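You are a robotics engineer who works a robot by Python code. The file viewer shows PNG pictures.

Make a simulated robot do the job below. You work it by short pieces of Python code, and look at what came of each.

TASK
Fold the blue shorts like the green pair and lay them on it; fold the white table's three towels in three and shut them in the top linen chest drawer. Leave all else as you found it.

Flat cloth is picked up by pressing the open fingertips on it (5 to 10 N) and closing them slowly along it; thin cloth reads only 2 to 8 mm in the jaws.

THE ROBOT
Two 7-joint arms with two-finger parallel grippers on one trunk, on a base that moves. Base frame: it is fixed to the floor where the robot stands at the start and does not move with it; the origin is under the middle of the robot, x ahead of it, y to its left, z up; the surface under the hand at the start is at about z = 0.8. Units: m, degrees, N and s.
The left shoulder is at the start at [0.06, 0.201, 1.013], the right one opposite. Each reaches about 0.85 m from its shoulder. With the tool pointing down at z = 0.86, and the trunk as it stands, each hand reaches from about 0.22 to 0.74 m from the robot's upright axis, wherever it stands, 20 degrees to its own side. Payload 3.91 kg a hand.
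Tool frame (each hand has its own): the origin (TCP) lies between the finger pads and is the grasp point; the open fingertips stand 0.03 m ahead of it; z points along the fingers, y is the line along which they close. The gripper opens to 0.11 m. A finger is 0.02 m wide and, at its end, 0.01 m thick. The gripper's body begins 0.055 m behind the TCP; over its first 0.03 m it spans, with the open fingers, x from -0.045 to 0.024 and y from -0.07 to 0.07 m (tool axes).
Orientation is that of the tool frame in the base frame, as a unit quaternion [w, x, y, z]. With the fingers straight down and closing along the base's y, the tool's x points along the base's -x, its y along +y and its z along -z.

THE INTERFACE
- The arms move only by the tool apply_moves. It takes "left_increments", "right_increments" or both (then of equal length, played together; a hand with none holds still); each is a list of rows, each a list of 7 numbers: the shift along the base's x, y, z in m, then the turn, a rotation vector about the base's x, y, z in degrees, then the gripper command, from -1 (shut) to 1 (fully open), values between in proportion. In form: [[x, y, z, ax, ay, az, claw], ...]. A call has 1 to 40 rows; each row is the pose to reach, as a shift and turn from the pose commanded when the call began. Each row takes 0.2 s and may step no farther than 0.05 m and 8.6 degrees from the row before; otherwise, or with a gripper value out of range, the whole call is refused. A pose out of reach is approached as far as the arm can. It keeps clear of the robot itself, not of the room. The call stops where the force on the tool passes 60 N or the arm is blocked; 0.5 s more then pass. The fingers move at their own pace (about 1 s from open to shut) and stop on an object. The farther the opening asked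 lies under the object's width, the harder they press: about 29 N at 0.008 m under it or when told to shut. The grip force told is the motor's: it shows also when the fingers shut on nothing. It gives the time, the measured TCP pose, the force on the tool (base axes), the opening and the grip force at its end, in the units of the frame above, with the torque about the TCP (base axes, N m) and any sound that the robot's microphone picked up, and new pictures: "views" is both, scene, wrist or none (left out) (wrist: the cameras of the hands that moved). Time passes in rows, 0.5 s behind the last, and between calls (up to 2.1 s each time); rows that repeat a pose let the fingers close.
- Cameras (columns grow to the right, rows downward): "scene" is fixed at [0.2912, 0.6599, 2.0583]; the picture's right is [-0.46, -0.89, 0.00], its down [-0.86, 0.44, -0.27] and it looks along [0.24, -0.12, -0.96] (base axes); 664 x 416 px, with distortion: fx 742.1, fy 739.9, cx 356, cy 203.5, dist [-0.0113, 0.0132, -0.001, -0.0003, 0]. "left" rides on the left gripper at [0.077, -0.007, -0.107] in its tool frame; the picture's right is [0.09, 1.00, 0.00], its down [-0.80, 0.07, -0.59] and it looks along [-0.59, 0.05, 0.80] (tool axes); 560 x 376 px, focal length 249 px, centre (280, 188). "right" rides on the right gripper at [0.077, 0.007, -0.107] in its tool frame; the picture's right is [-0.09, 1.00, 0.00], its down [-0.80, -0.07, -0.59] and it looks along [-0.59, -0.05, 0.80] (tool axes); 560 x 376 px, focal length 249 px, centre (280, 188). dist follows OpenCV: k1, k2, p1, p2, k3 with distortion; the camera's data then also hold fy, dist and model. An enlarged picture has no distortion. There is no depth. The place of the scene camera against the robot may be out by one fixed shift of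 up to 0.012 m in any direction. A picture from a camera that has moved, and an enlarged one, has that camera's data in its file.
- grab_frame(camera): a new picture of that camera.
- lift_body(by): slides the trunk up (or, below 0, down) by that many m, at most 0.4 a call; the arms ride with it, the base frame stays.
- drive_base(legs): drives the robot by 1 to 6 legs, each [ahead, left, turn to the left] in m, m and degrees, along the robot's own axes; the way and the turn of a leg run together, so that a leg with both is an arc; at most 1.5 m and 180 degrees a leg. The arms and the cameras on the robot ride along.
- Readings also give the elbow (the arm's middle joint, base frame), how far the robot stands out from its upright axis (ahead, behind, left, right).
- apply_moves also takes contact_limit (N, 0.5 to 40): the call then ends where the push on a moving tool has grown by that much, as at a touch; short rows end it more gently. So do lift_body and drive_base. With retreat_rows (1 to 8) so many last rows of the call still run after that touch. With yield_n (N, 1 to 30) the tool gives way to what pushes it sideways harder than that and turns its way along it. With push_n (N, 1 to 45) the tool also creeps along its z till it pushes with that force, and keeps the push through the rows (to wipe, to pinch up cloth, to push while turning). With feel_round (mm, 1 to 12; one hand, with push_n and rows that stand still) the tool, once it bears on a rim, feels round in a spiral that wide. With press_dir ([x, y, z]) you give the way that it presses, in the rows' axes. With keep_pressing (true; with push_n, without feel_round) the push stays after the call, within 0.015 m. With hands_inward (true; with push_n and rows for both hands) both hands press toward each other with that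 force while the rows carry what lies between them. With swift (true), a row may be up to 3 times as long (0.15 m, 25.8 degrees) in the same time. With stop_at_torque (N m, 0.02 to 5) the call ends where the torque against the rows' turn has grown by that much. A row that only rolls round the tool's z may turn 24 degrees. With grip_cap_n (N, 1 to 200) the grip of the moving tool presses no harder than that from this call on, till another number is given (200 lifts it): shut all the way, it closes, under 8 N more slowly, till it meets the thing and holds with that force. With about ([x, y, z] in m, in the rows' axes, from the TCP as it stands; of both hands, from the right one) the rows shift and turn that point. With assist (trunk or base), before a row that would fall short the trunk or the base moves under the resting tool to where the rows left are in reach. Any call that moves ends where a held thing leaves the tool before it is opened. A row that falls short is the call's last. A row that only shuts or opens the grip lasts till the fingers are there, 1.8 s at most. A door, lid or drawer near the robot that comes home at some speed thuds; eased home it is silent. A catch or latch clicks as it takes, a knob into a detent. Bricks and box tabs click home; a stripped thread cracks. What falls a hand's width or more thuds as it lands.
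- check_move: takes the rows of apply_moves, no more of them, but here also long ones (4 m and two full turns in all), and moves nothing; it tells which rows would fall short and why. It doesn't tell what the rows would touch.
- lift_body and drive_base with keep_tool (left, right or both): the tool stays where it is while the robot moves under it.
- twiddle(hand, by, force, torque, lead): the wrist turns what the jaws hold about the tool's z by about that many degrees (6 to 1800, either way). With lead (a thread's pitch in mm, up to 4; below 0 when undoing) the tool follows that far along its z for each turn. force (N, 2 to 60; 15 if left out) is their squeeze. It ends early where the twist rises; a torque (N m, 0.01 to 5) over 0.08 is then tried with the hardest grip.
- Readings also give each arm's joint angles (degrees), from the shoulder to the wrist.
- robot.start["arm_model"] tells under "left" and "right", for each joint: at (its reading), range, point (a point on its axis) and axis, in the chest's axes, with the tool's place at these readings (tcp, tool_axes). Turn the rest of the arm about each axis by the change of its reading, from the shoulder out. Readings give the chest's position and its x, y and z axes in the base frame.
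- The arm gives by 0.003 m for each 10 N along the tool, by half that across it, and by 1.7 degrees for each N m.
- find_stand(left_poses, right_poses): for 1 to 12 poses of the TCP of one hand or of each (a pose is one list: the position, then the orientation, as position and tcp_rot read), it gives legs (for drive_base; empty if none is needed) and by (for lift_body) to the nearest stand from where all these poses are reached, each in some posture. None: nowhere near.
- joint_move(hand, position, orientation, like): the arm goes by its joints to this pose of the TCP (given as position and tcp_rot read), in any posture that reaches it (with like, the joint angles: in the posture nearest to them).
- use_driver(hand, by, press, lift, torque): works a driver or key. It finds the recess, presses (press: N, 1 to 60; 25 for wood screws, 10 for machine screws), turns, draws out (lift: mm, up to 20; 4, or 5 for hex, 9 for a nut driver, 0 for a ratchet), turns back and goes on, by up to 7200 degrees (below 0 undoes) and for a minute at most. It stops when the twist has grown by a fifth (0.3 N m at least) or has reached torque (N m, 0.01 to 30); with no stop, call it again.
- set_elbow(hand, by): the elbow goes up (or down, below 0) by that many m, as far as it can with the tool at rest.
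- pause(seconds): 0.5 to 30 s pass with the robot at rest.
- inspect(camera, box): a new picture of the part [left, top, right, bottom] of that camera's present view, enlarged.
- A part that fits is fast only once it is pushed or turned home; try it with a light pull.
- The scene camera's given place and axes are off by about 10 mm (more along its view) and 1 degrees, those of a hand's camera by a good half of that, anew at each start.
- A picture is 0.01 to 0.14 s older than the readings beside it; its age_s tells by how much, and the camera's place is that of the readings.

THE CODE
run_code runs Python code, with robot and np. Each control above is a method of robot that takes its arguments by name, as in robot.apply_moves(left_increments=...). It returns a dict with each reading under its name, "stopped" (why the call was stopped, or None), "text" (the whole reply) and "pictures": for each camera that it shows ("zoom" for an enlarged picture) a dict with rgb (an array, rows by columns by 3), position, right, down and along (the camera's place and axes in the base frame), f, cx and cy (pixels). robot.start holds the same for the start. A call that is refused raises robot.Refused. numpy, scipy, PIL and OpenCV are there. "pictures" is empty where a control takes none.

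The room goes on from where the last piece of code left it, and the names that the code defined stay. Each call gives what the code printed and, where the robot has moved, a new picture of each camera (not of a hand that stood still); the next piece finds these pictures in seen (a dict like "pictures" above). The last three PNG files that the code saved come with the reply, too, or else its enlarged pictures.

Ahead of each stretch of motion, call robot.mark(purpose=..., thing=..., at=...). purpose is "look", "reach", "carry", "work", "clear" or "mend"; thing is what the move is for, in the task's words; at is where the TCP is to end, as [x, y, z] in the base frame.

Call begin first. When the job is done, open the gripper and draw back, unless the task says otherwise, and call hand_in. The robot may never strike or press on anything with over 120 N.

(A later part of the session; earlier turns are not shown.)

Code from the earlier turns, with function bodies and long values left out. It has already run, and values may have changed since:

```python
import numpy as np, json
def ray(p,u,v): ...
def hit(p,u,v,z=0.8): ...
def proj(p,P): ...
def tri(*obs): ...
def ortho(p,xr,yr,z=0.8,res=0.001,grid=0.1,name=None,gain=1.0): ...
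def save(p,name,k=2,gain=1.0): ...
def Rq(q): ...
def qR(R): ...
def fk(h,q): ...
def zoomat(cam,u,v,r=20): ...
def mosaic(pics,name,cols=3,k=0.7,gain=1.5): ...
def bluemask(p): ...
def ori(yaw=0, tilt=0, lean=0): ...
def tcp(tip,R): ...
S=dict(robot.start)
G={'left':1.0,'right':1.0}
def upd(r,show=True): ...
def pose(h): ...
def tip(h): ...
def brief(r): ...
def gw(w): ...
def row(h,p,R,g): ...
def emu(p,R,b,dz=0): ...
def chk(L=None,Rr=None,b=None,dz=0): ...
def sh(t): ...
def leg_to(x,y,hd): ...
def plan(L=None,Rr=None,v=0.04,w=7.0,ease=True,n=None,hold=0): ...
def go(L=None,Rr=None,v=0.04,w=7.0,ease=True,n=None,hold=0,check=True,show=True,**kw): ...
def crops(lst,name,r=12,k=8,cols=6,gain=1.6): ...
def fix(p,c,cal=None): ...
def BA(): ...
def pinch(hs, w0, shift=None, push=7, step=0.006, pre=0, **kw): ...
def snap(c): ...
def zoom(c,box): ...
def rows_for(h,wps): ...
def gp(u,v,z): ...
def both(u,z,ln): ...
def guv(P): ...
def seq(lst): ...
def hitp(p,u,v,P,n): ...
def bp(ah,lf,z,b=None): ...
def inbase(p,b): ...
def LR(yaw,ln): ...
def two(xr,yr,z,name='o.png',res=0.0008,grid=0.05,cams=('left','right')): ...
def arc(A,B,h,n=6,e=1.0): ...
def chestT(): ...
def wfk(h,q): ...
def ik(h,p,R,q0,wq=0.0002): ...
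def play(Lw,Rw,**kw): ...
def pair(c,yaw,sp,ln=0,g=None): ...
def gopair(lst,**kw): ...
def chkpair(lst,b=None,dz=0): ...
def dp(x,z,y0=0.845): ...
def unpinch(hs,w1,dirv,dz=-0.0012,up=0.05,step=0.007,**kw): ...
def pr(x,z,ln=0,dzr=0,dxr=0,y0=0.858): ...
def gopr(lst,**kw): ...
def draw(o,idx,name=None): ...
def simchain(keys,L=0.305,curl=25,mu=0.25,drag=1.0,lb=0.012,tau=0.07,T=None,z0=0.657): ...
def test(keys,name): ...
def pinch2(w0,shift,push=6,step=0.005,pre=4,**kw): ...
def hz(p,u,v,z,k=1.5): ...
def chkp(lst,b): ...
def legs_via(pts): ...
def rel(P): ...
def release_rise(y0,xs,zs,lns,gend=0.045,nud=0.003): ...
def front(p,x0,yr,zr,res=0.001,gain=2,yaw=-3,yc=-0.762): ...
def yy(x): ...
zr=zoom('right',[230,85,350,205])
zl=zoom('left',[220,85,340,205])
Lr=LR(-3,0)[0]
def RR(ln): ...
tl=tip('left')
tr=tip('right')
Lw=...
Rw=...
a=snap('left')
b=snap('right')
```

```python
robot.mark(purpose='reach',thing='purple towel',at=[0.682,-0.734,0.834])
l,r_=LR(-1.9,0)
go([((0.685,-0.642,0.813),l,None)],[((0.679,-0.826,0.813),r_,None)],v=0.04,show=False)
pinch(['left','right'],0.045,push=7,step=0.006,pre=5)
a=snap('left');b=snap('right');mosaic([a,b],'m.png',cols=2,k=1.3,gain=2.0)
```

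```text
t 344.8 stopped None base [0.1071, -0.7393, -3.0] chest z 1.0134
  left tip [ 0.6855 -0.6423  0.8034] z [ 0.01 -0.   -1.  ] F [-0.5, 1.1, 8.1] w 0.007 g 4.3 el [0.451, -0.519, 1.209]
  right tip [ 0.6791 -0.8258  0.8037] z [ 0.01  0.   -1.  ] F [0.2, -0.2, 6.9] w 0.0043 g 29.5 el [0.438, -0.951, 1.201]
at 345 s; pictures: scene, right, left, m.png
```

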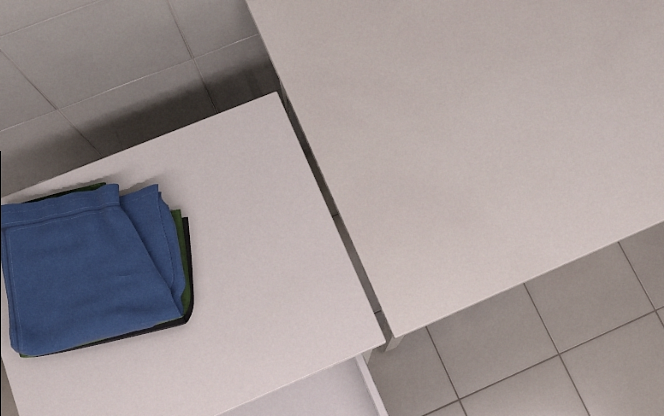

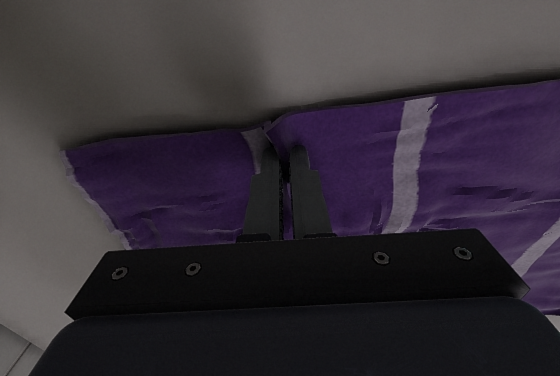

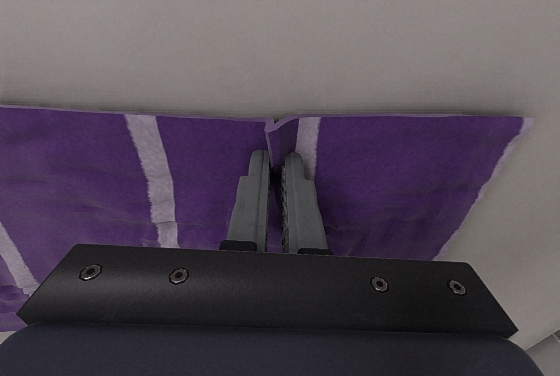

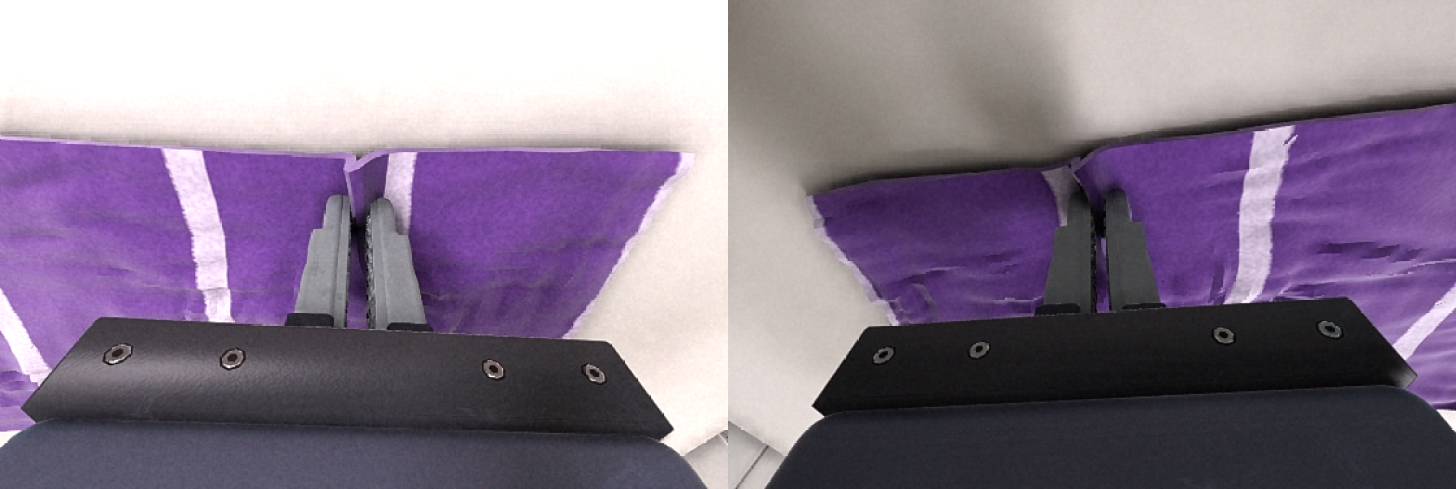

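```python
sp=0.1835
hd=S['robot x, y, heading'][2]
C=bp(0.51,0.22,1.145);print(C)
robot.mark(purpose='carry',thing='purple towel',at=[float(C[0]),float(C[1]),1.175])
gopair([((0.682,-0.734,0.83),-1.9,sp,0),((0.668,-0.733,0.95),-2,sp,2),((0.645,-0.725,1.08),-4,sp,8),((0.63,-0.66,1.14),-16,sp,10),(C,hd-32.4,sp,7)],v=0.035,w=5)
a=snap('left');b=snap('right');mosaic([a,b],'m.png',cols=2,k=1.3,gain=2.0)
mosaic([zoom('left',[205,20,355,170]),zoom('right',[210,20,360,170])],'z.png',cols=2,k=1.3,gain=2.2)
```

```text
[ 0.62791497 -0.54629284  1.145     ]
t 348.6 stopped None base [0.1071, -0.7393, -3.0] chest z 1.0133
  left tip [ 0.6807 -0.4702  1.1414] z [ 0.1  -0.06 -0.99] F [0.0, 0.0, -0.5] w 0.0043 g 28.8 el [0.357, -0.445, 1.282]
  right tip [ 0.575  -0.6199  1.1417] z [ 0.09 -0.07 -0.99] F [0.0, 0.2, -0.4] w 0.0043 g 28.6 el [0.346, -0.809, 1.259]
at 350 s; pictures: scene, right, left, m.png, z.png
```

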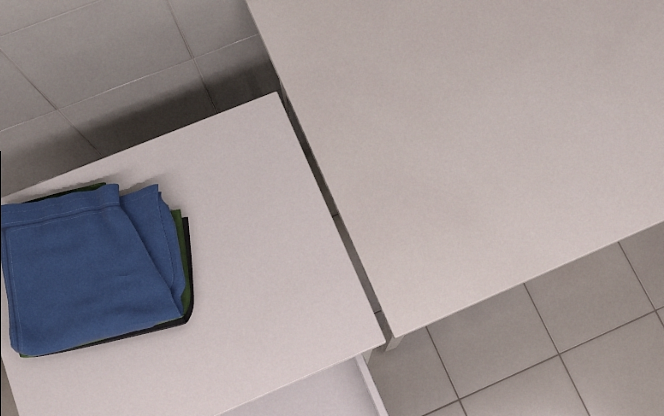

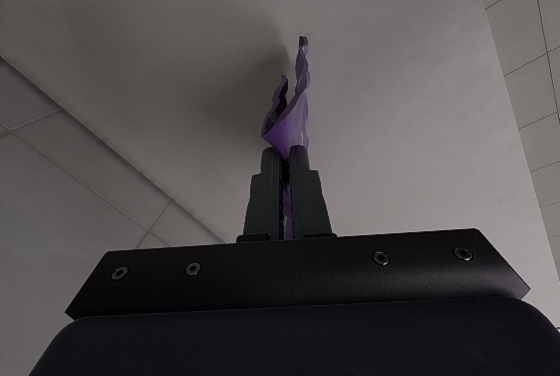

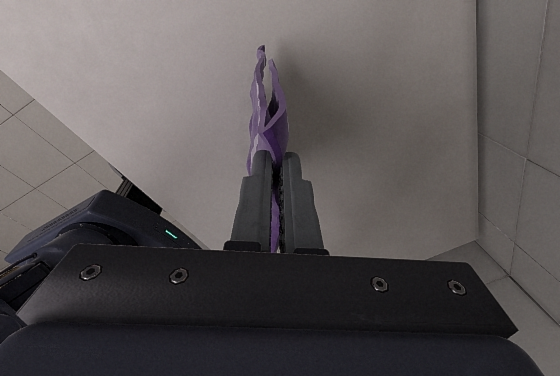

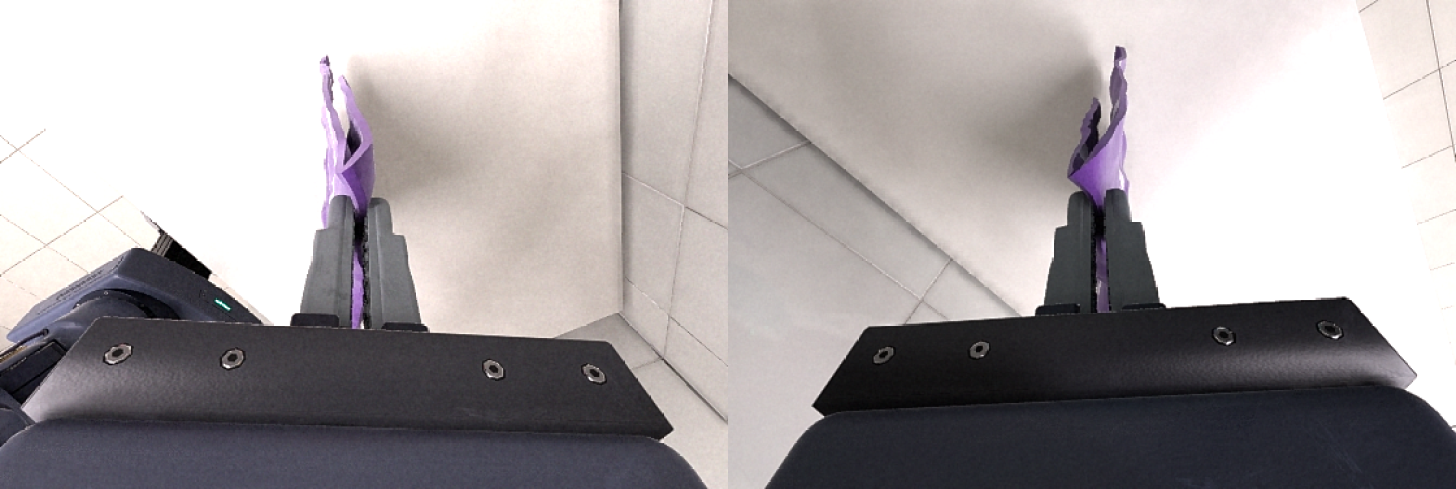

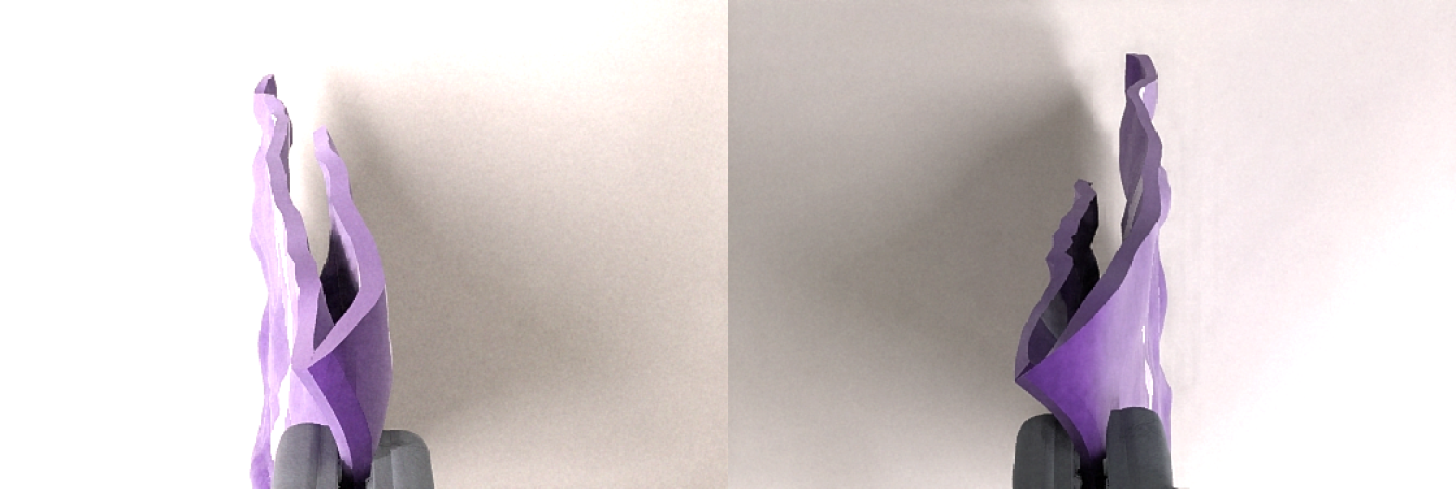

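```python
robot.mark(purpose='carry',thing='purple towel',at=[0.222,0.81,1.175])
lg=legs_via([(-0.04,-0.05,0),(-0.11,0.37,30)]);print(lg)
r=upd(robot.drive_base(legs=lg))
a=snap('left');b=snap('right');mosaic([a,b],'m.png',cols=2,k=1.3,gain=1.8)
zl=zoom('left',[205,20,355,170]);zr=zoom('right',[210,20,360,170]);mosaic([zl,zr],'z.png',cols=2,k=1.0,gain=2.0)
```

```text
[[-0.1651122233484693, 0.6852914442187565, 3.0], [0.04156233970966301, 0.42868637614181887, 30.0]]
t 357.4 stopped None base [-0.1111, 0.3723, 29.5] chest z 1.0133
  left tip [0.2273 0.9065 1.1411] z [ 0.12 -0.01 -0.99] F [-0.3, 0.0, -0.7] w 0.0043 g 28.5 el [-0.059, 0.754, 1.282]
  right tip [0.2185 0.7232 1.1411] z [ 0.12 -0.01 -0.99] F [0.1, 0.2, -0.4] w 0.0043 g 28.7 el [0.126, 0.44, 1.26]
at 359 s; pictures: scene, right, left, m.png, z.png
```

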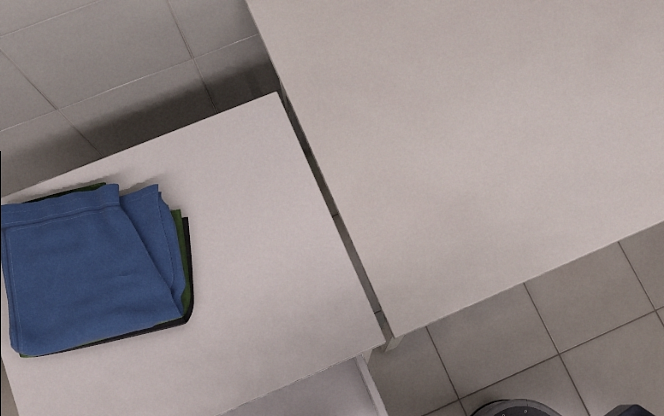

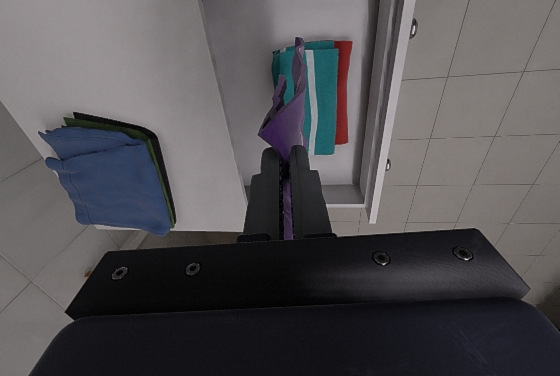

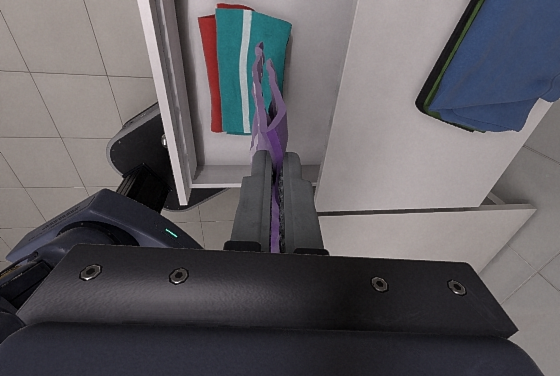

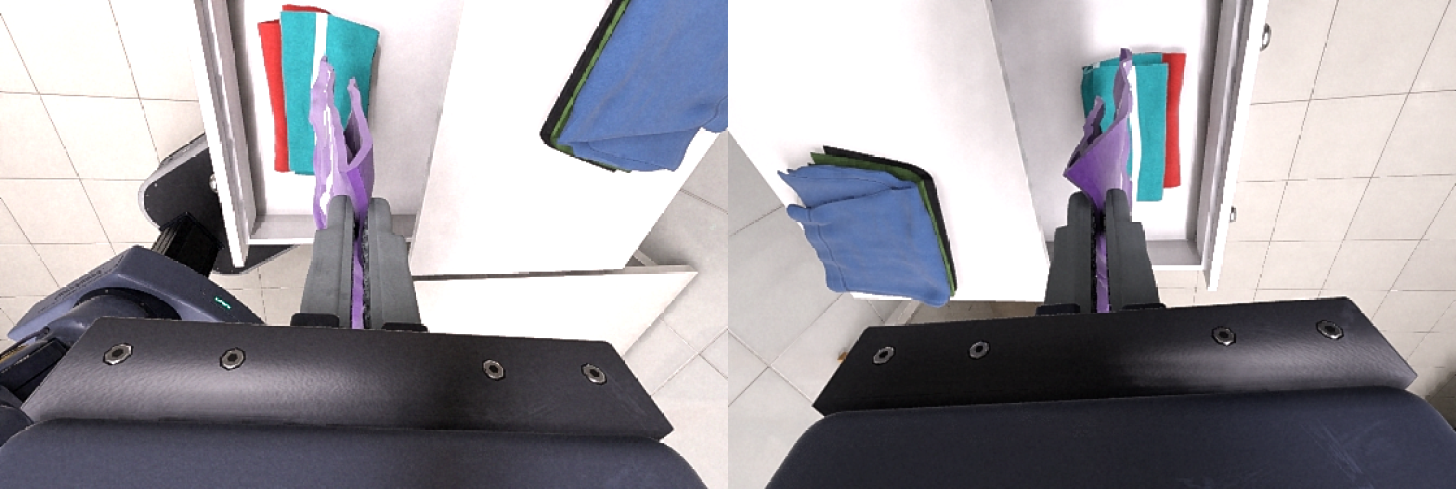

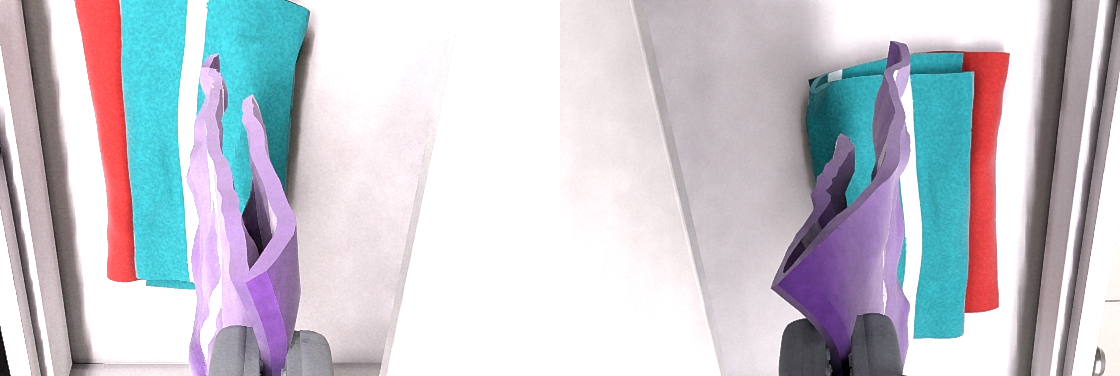

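```python
robot.mark(purpose='carry',thing='purple towel',at=[0.287,0.843,1.045])
y0=0.847
gopr([(0.272,1.07,9,0,0,y0),(0.287,1.015,9,0,0,y0)],v=0.03)
a=snap('left');b=snap('right');mosaic([a,b],'m.png',cols=2,k=1.3,gain=1.8)
zl=zoom('left',[190,0,340,120]);zr=zoom('right',[230,0,380,120]);mosaic([zl,zr],'z.png',cols=2,k=1.3,gain=1.8)
two((0.05,0.40),(0.62,1.06),0.69,res=0.0007)
```

```text
t 362.0 stopped None base [-0.1111, 0.3723, 29.5] chest z 1.0133
  left tip [0.2907 0.9363 1.015 ] z [ 0.15 -0.01 -0.99] F [-0.2, 0.0, -0.6] w 0.0043 g 29.4 el [-0.02, 0.783, 1.24]
  right tip [0.2832 0.7521 1.0148] z [ 0.16 -0.   -0.99] F [-0.2, 0.2, -0.5] w 0.0043 g 28.9 el [0.16, 0.45, 1.235]
at 363 s; pictures: scene, right, left, m.png, z.png, o.png
```

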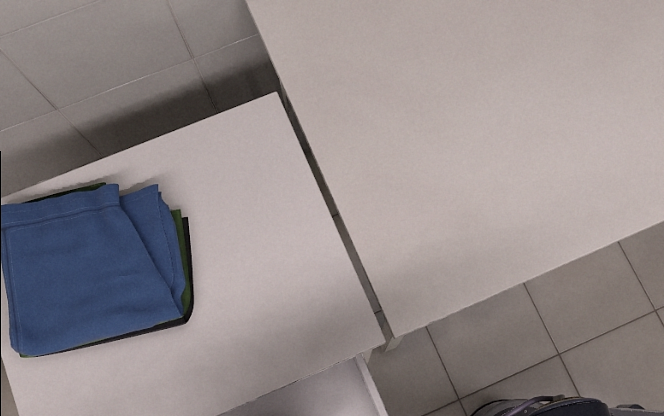

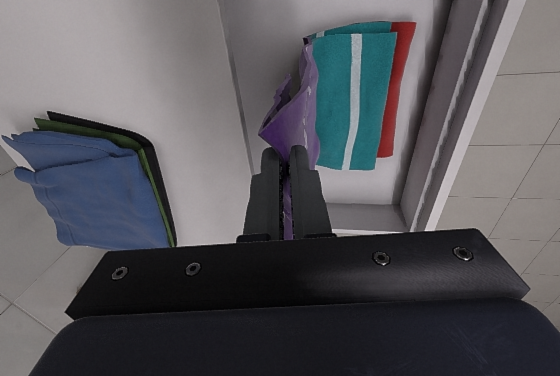

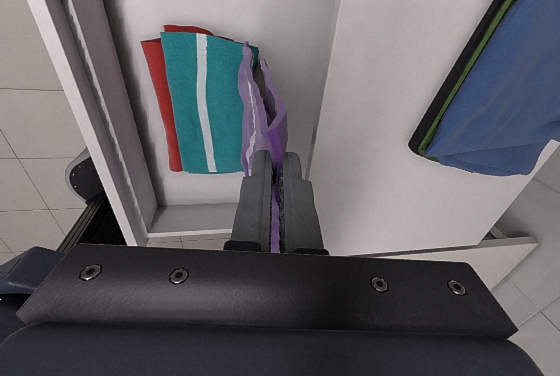

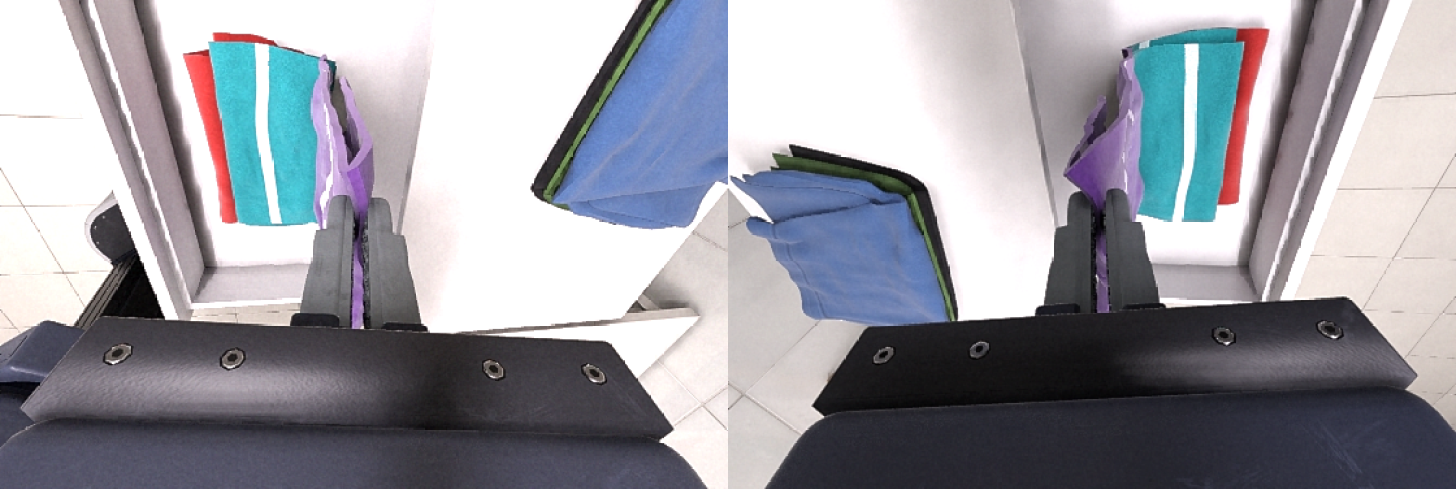

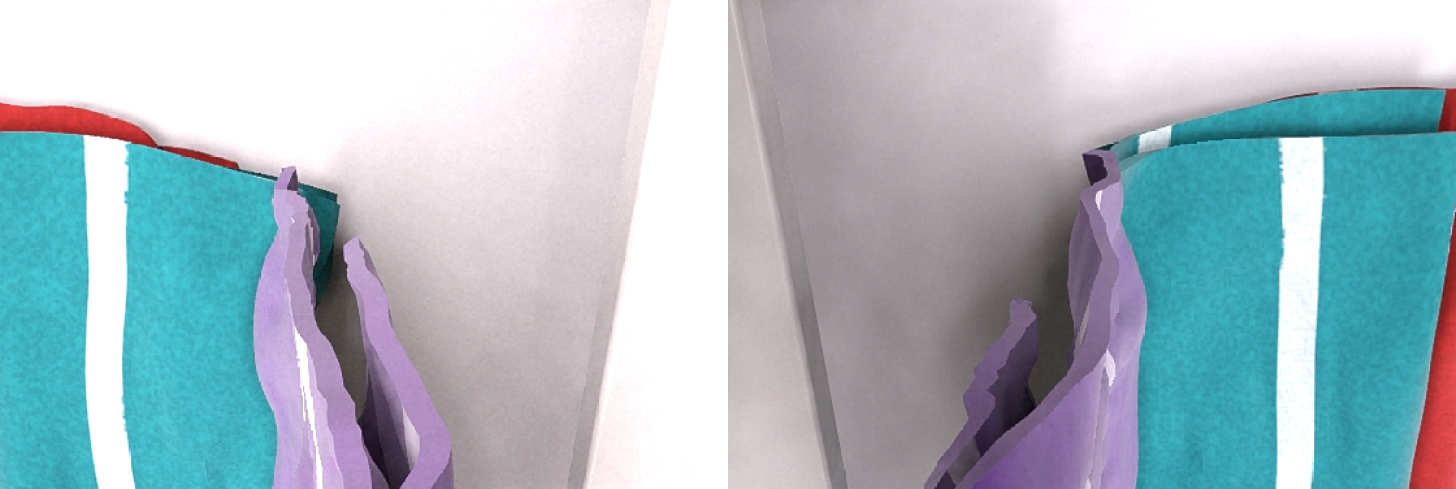

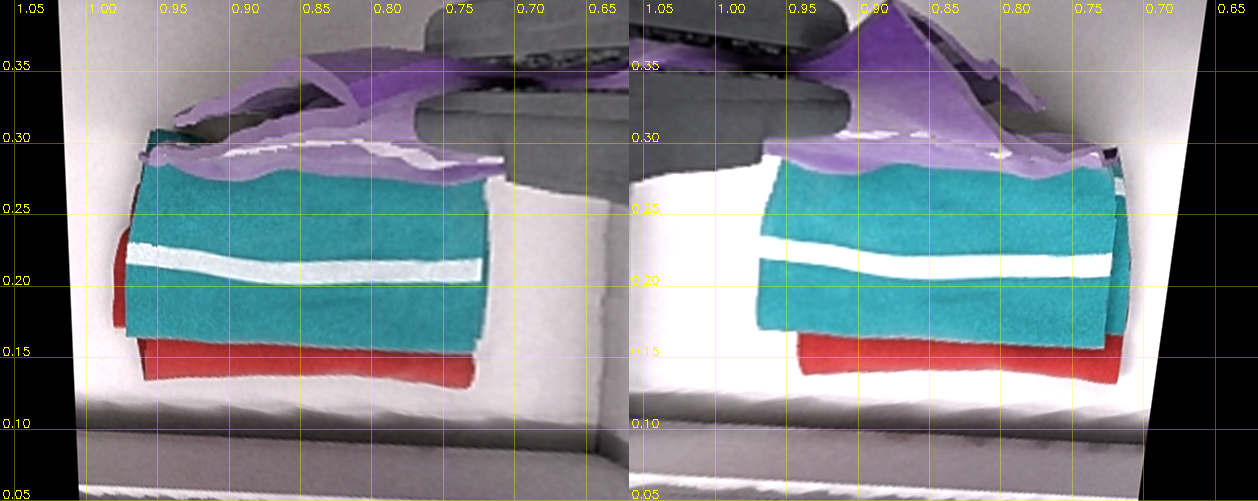

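```python
robot.mark(purpose='work',thing='purple towel',at=[0.13,0.85,0.87])
y0=0.848
gopr([(0.281,0.993,8,0,0,y0),(0.25,0.966,6,0,0,y0),(0.205,0.922,3,0,0,y0),(0.162,0.877,0,0,0,y0),(0.13,0.845,-3,0,0,y0)],v=0.03)
two((0.05,0.40),(0.62,1.06),0.693,res=0.0007)
a=snap('left');b=snap('right');mosaic([a,b],'m.png',cols=2,k=1.3,gain=1.8)
```

```text
t 365.9 stopped None base [-0.1111, 0.3723, 29.5] chest z 1.0133
  left tip [0.1343 0.943  0.8448] z [-0.05  0.   -1.  ] F [-0.1, -0.1, -0.1] w 0.0043 g 28.7 el [-0.079, 0.802, 1.25]
  right tip [0.1273 0.7604 0.8457] z [-0.05  0.   -1.  ] F [0.1, -0.2, -0.5] w 0.0043 g 29.0 el [0.141, 0.476, 1.216]
at 366 s; pictures: scene, right, left, o.png, m.png
```

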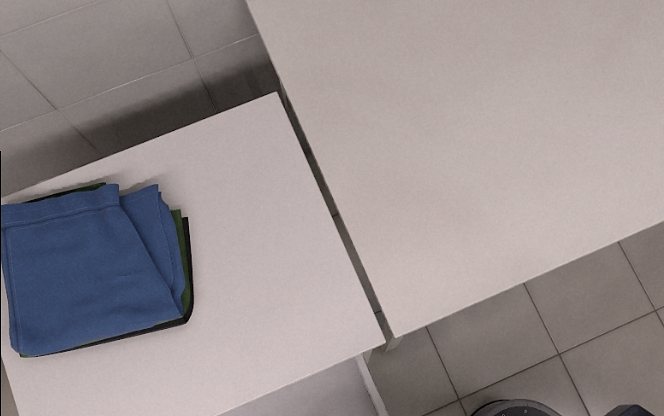

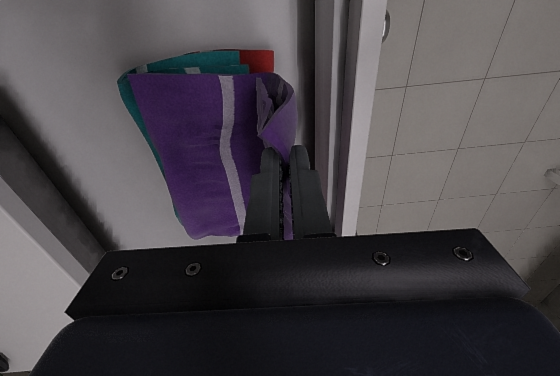

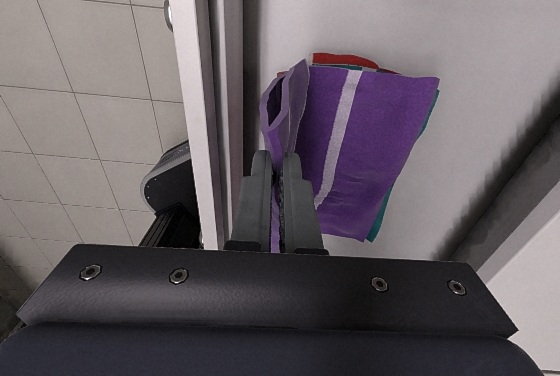

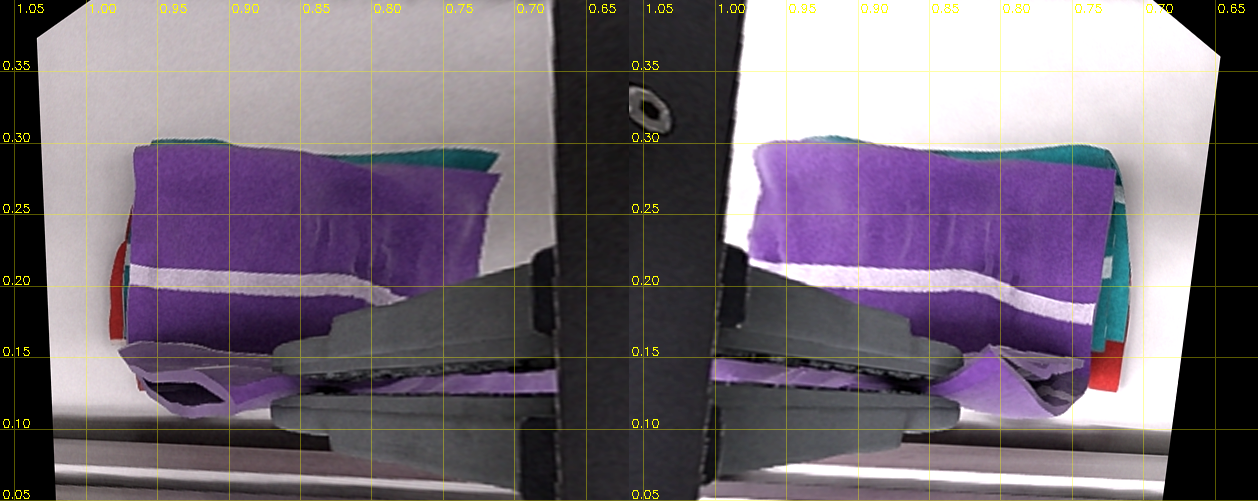

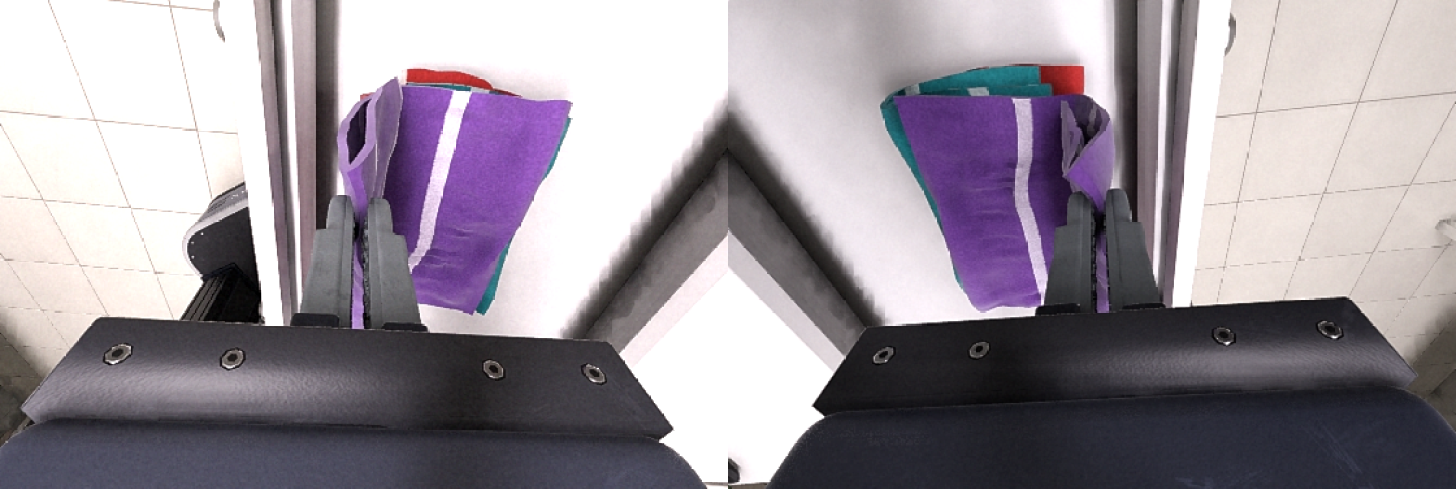

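```python
robot.mark(purpose='work',thing='purple towel',at=[0.28,0.843,0.741])
y0=0.845
gopr([(0.16,0.830,-5,0,-0.003,y0),(0.199,0.804,-8,0,-0.006,y0),(0.241,0.767,-10,0,-0.008,y0),(0.27,0.733,-10,0,-0.008,y0),(0.281,0.711,-10,0,-0.008,y0)],v=0.028)
two((0.05,0.40),(0.62,1.06),0.70,res=0.0007)
a=snap('left');b=snap('right');mosaic([a,b],'m.png',cols=2,k=1.3,gain=1.8)
```

```text
t 368.5 stopped None base [-0.1111, 0.3723, 29.5] chest z 1.0134
  left tip [0.2848 0.9349 0.7113] z [-0.18  0.01 -0.98] F [-0.8, 0.0, 0.1] w 0.0043 g 28.7 el [0.076, 0.806, 1.088]
  right tip [0.2693 0.7511 0.7101] z [-0.18  0.01 -0.98] F [0.1, -0.3, 0.0] w 0.0043 g 29.2 el [0.235, 0.487, 1.099]
at 369 s; pictures: scene, right, left, o.png, m.png
```

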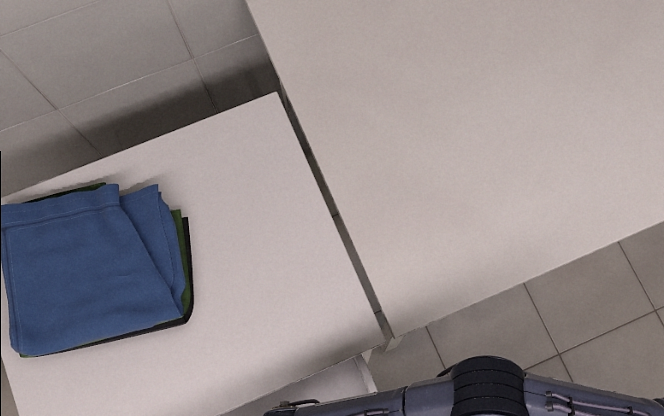

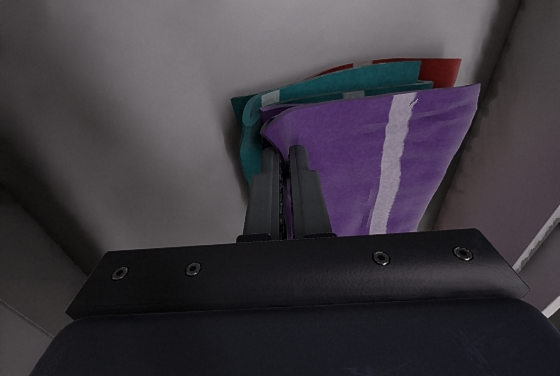

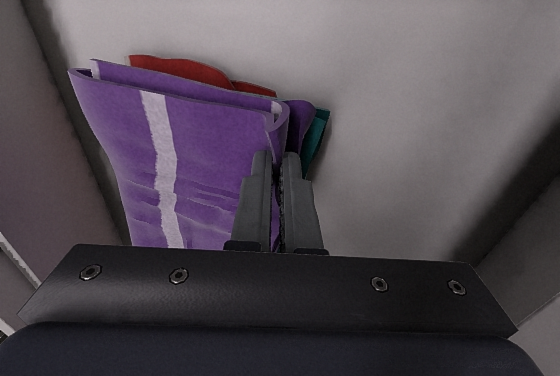

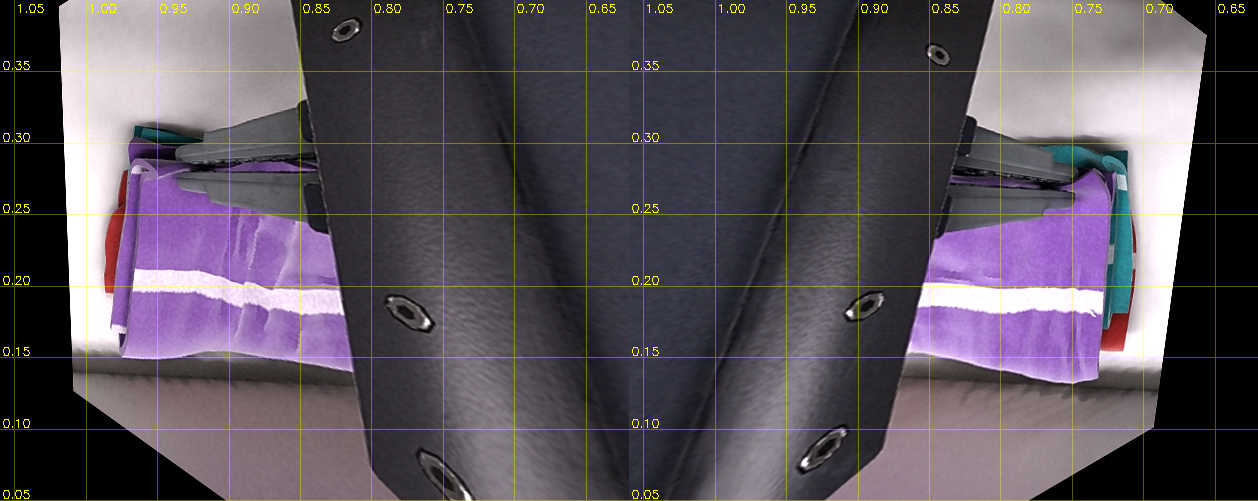

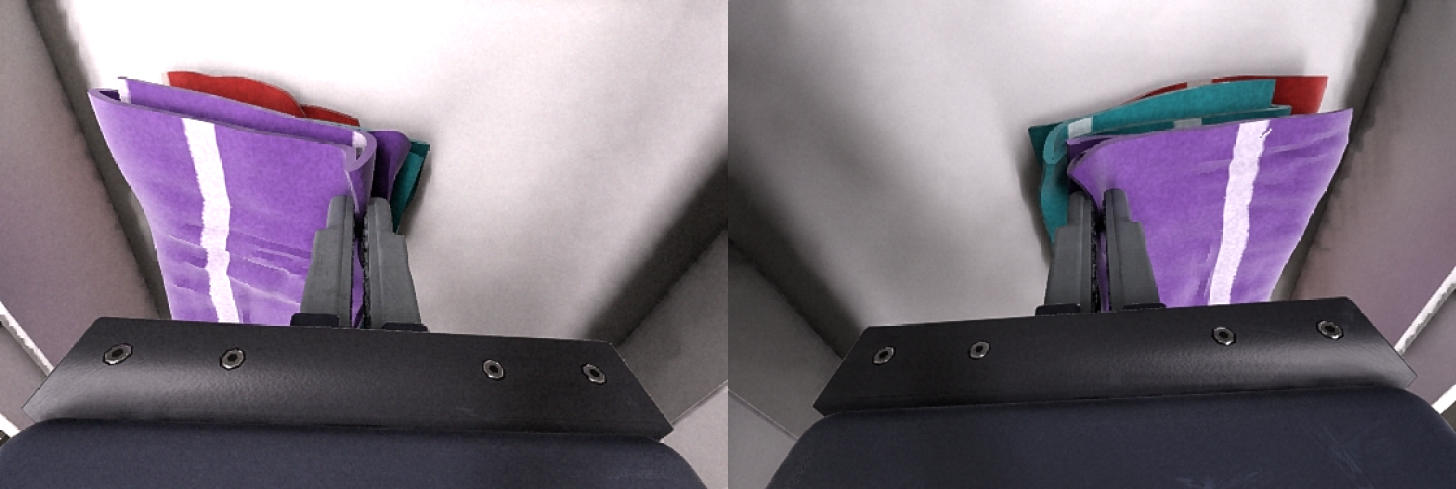

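```python
robot.mark(purpose='clear',thing='purple towel',at=[0.25,0.843,0.92])
release_rise(0.845,(0.279,0.272,0.262,0.252),(0.77,0.815,0.858,0.885),(-8,-5,-2,0),gend=0.04,nud=0.002)
two((0.05,0.40),(0.62,1.06),0.705,res=0.0007)
a=snap('left');b=snap('right');mosaic([a,b],'m.png',cols=2,k=1.3,gain=1.8)
```

```text
t 371.0 stopped None base [-0.111, 0.3723, 29.5] chest z 1.0133
  left tip [0.256  0.9357 0.8843] z [ 0. -0. -1.] F [-0.5, 0.3, -0.2] w 0.0402 g 0.2 el [-0.012, 0.8, 1.218]
  right tip [0.2482 0.7524 0.8857] z [-0.01 -0.01 -1.  ] F [0.3, 0.1, -0.5] w 0.0402 g 0.2 el [0.1831, 0.459, 1.211]
at 371 s; pictures: scene, right, left, o.png, m.png
```

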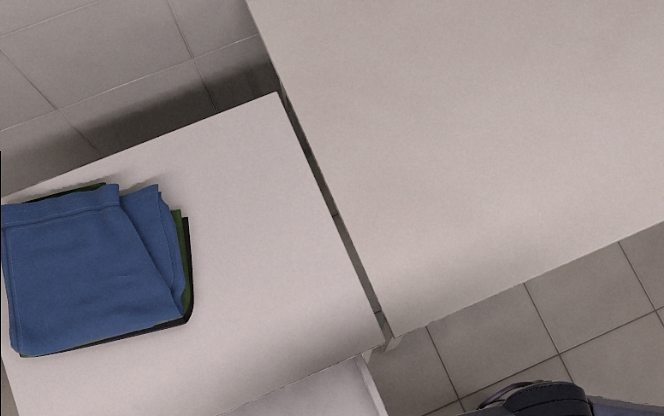

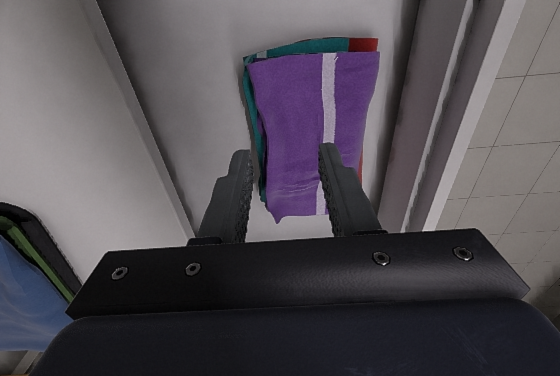

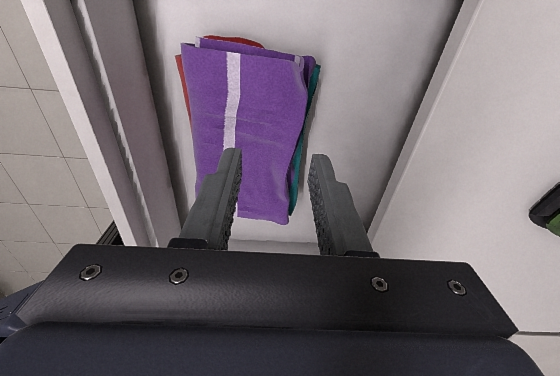

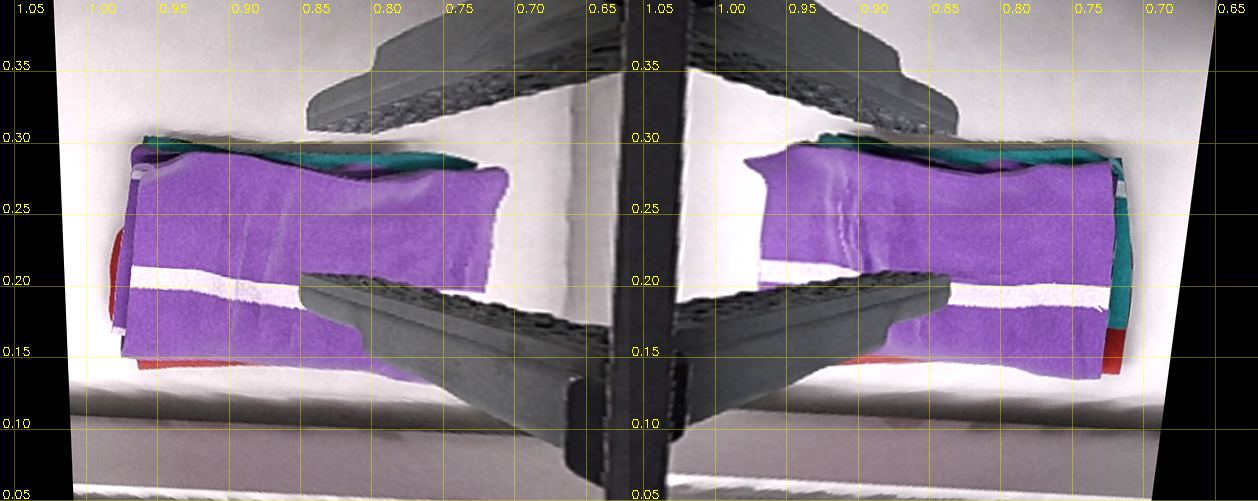

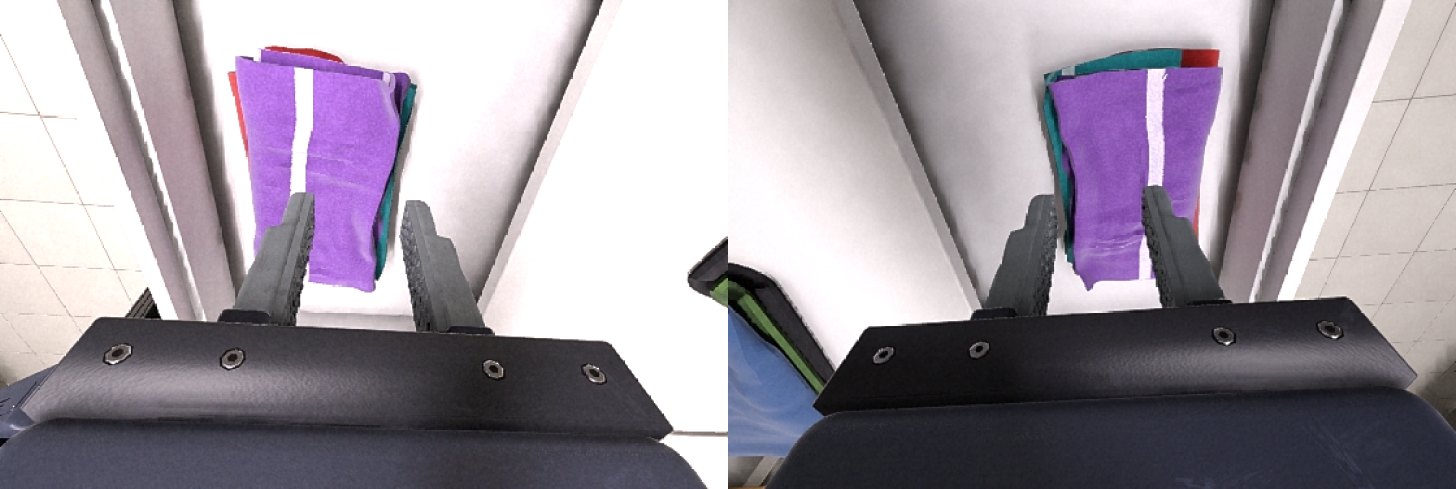

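```python
hd=S['robot x, y, heading'][2]
def Ll(ln): return LR(-2.5,ln)[0]
axv=np.array([np.cos(np.radians(-2.5)),np.sin(np.radians(-2.5)),0])
P0=np.array([0.018,0.845,0.727])
print(chk([((0.08,0.88,0.86),Ll(12)),((0.005,0.85,0.80),Ll(24)),(P0,Ll(30)),(P0+0.13*axv,Ll(37)),(P0+0.26*axv,Ll(45)),(P0+0.39*axv,Ll(50))],
          [(bp(0.47,0.0,0.93),LR(hd-22,0)[1]),(bp(0.43,-0.12,0.95),LR(hd-10,0)[1])]+[(bp(0.41,-0.19,0.96),LR(hd,0)[1])]*4))
robot.mark(purpose='reach',thing='top drawer',at=[0.003,0.845,0.753])
go([((0.08,0.88,0.865),Ll(12),-1),((0.005,0.852,0.805),Ll(24),-1),(P0,Ll(30),-1)],
   [(bp(0.47,0.0,0.93),LR(hd-22,0)[1],None),(bp(0.43,-0.13,0.95),LR(hd-12,0)[1],None),(bp(0.42,-0.19,0.96),LR(hd-8,0)[1],None)],v=0.04)
print(S['left_joint angles'])
a=snap('left');save(a,'l.png',k=2,gain=1.6)
```

```text
every row is in reach
t 374.1 stopped None base [-0.1111, 0.3723, 29.5] chest z 1.0135
  left tip [0.0174 0.8444 0.7278] z [ 0.5  -0.02 -0.87] F [0.3, -0.4, -0.8] w 0.0 g 20.1 el [-0.258, 0.839, 1.201]
  right tip [0.3474 0.4131 0.9603] z [ 0.  0. -1.] F [0.0, -0.1, 0.0] w 0.0402 g 0.0 el [0.17, 0.187, 1.323]
[77.0, 36.6, 32.1, 126.9, -9.9, 3.0, -170.2]
at 374 s; pictures: scene, right, left, l.png
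```

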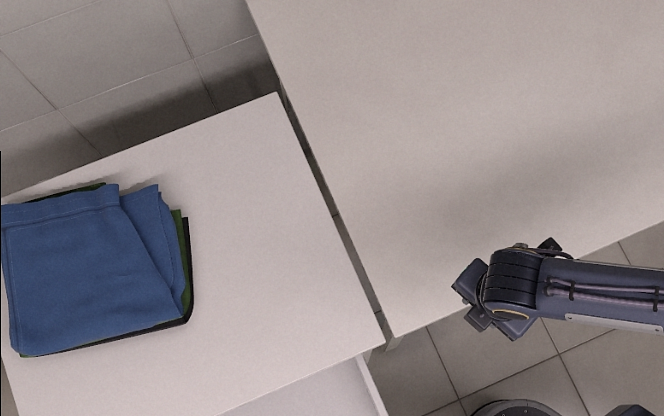

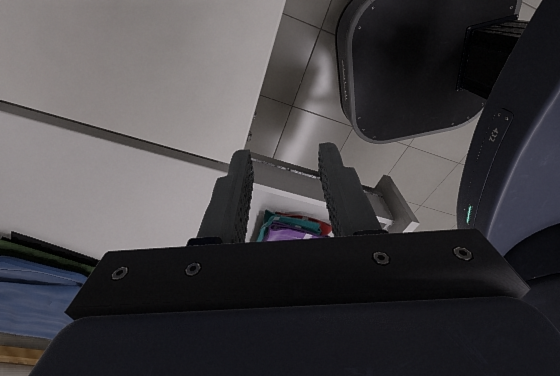

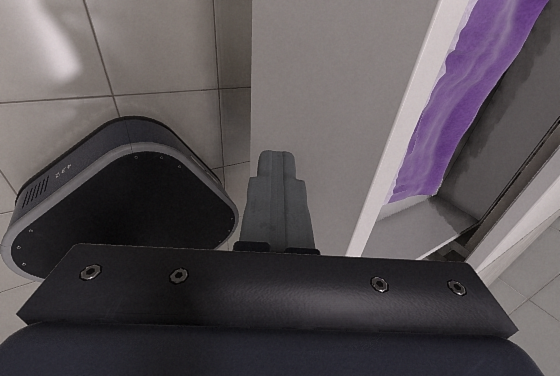

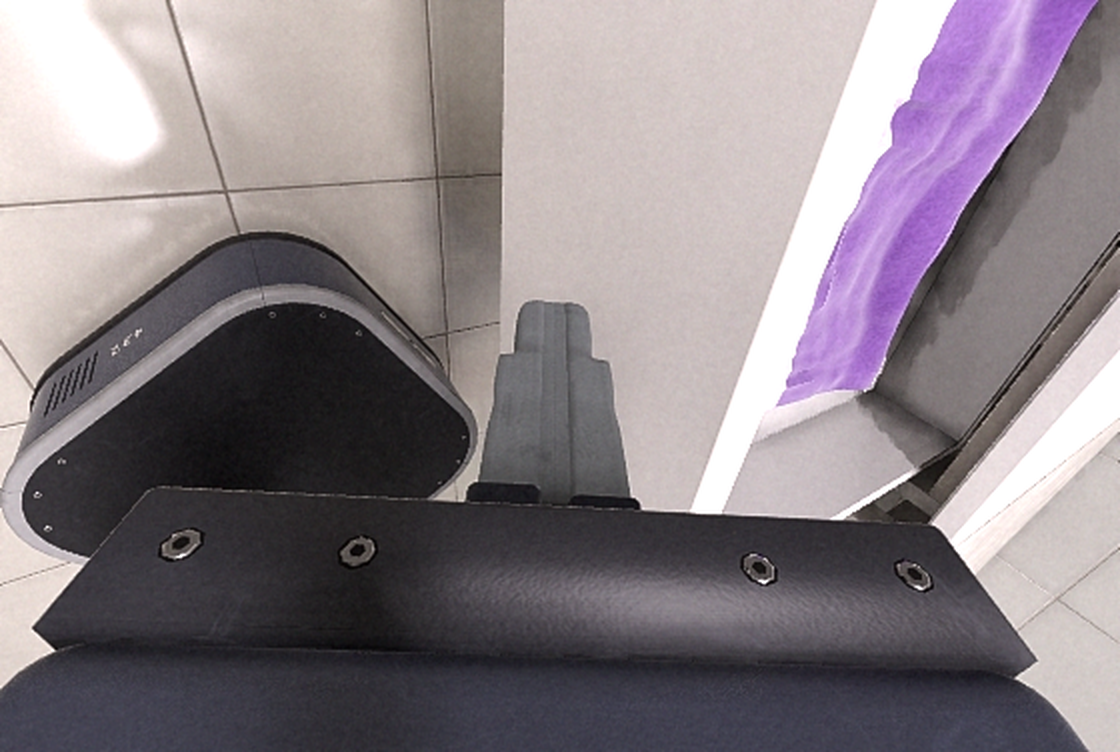

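```python
for uv,z in[((437,0),0.777),((347,255),0.777),((251,0),0.623),((250,170),0.623)]: print(np.round(hit(a,*uv,z),4))
zr=zoom('right',[245,195,345,250]);save(zr,'zr.png',k=2,gain=2.2)
for uv in[(395,185),(420,140),(448,50)]: print(np.round(hitp(a,*uv,np.array([0.145,0.85,0]),axv),3))
```

```text
[0.0483 0.9266 0.777 ]
[0.046  0.7934 0.777 ]
[0.0524 0.9216 0.623 ]
[0.0468 0.7677 0.623 ]
[0.142 0.791 0.737]
[0.144 0.838 0.741]
[0.147 0.901 0.733]
at 374 s; pictures: zr.png
```

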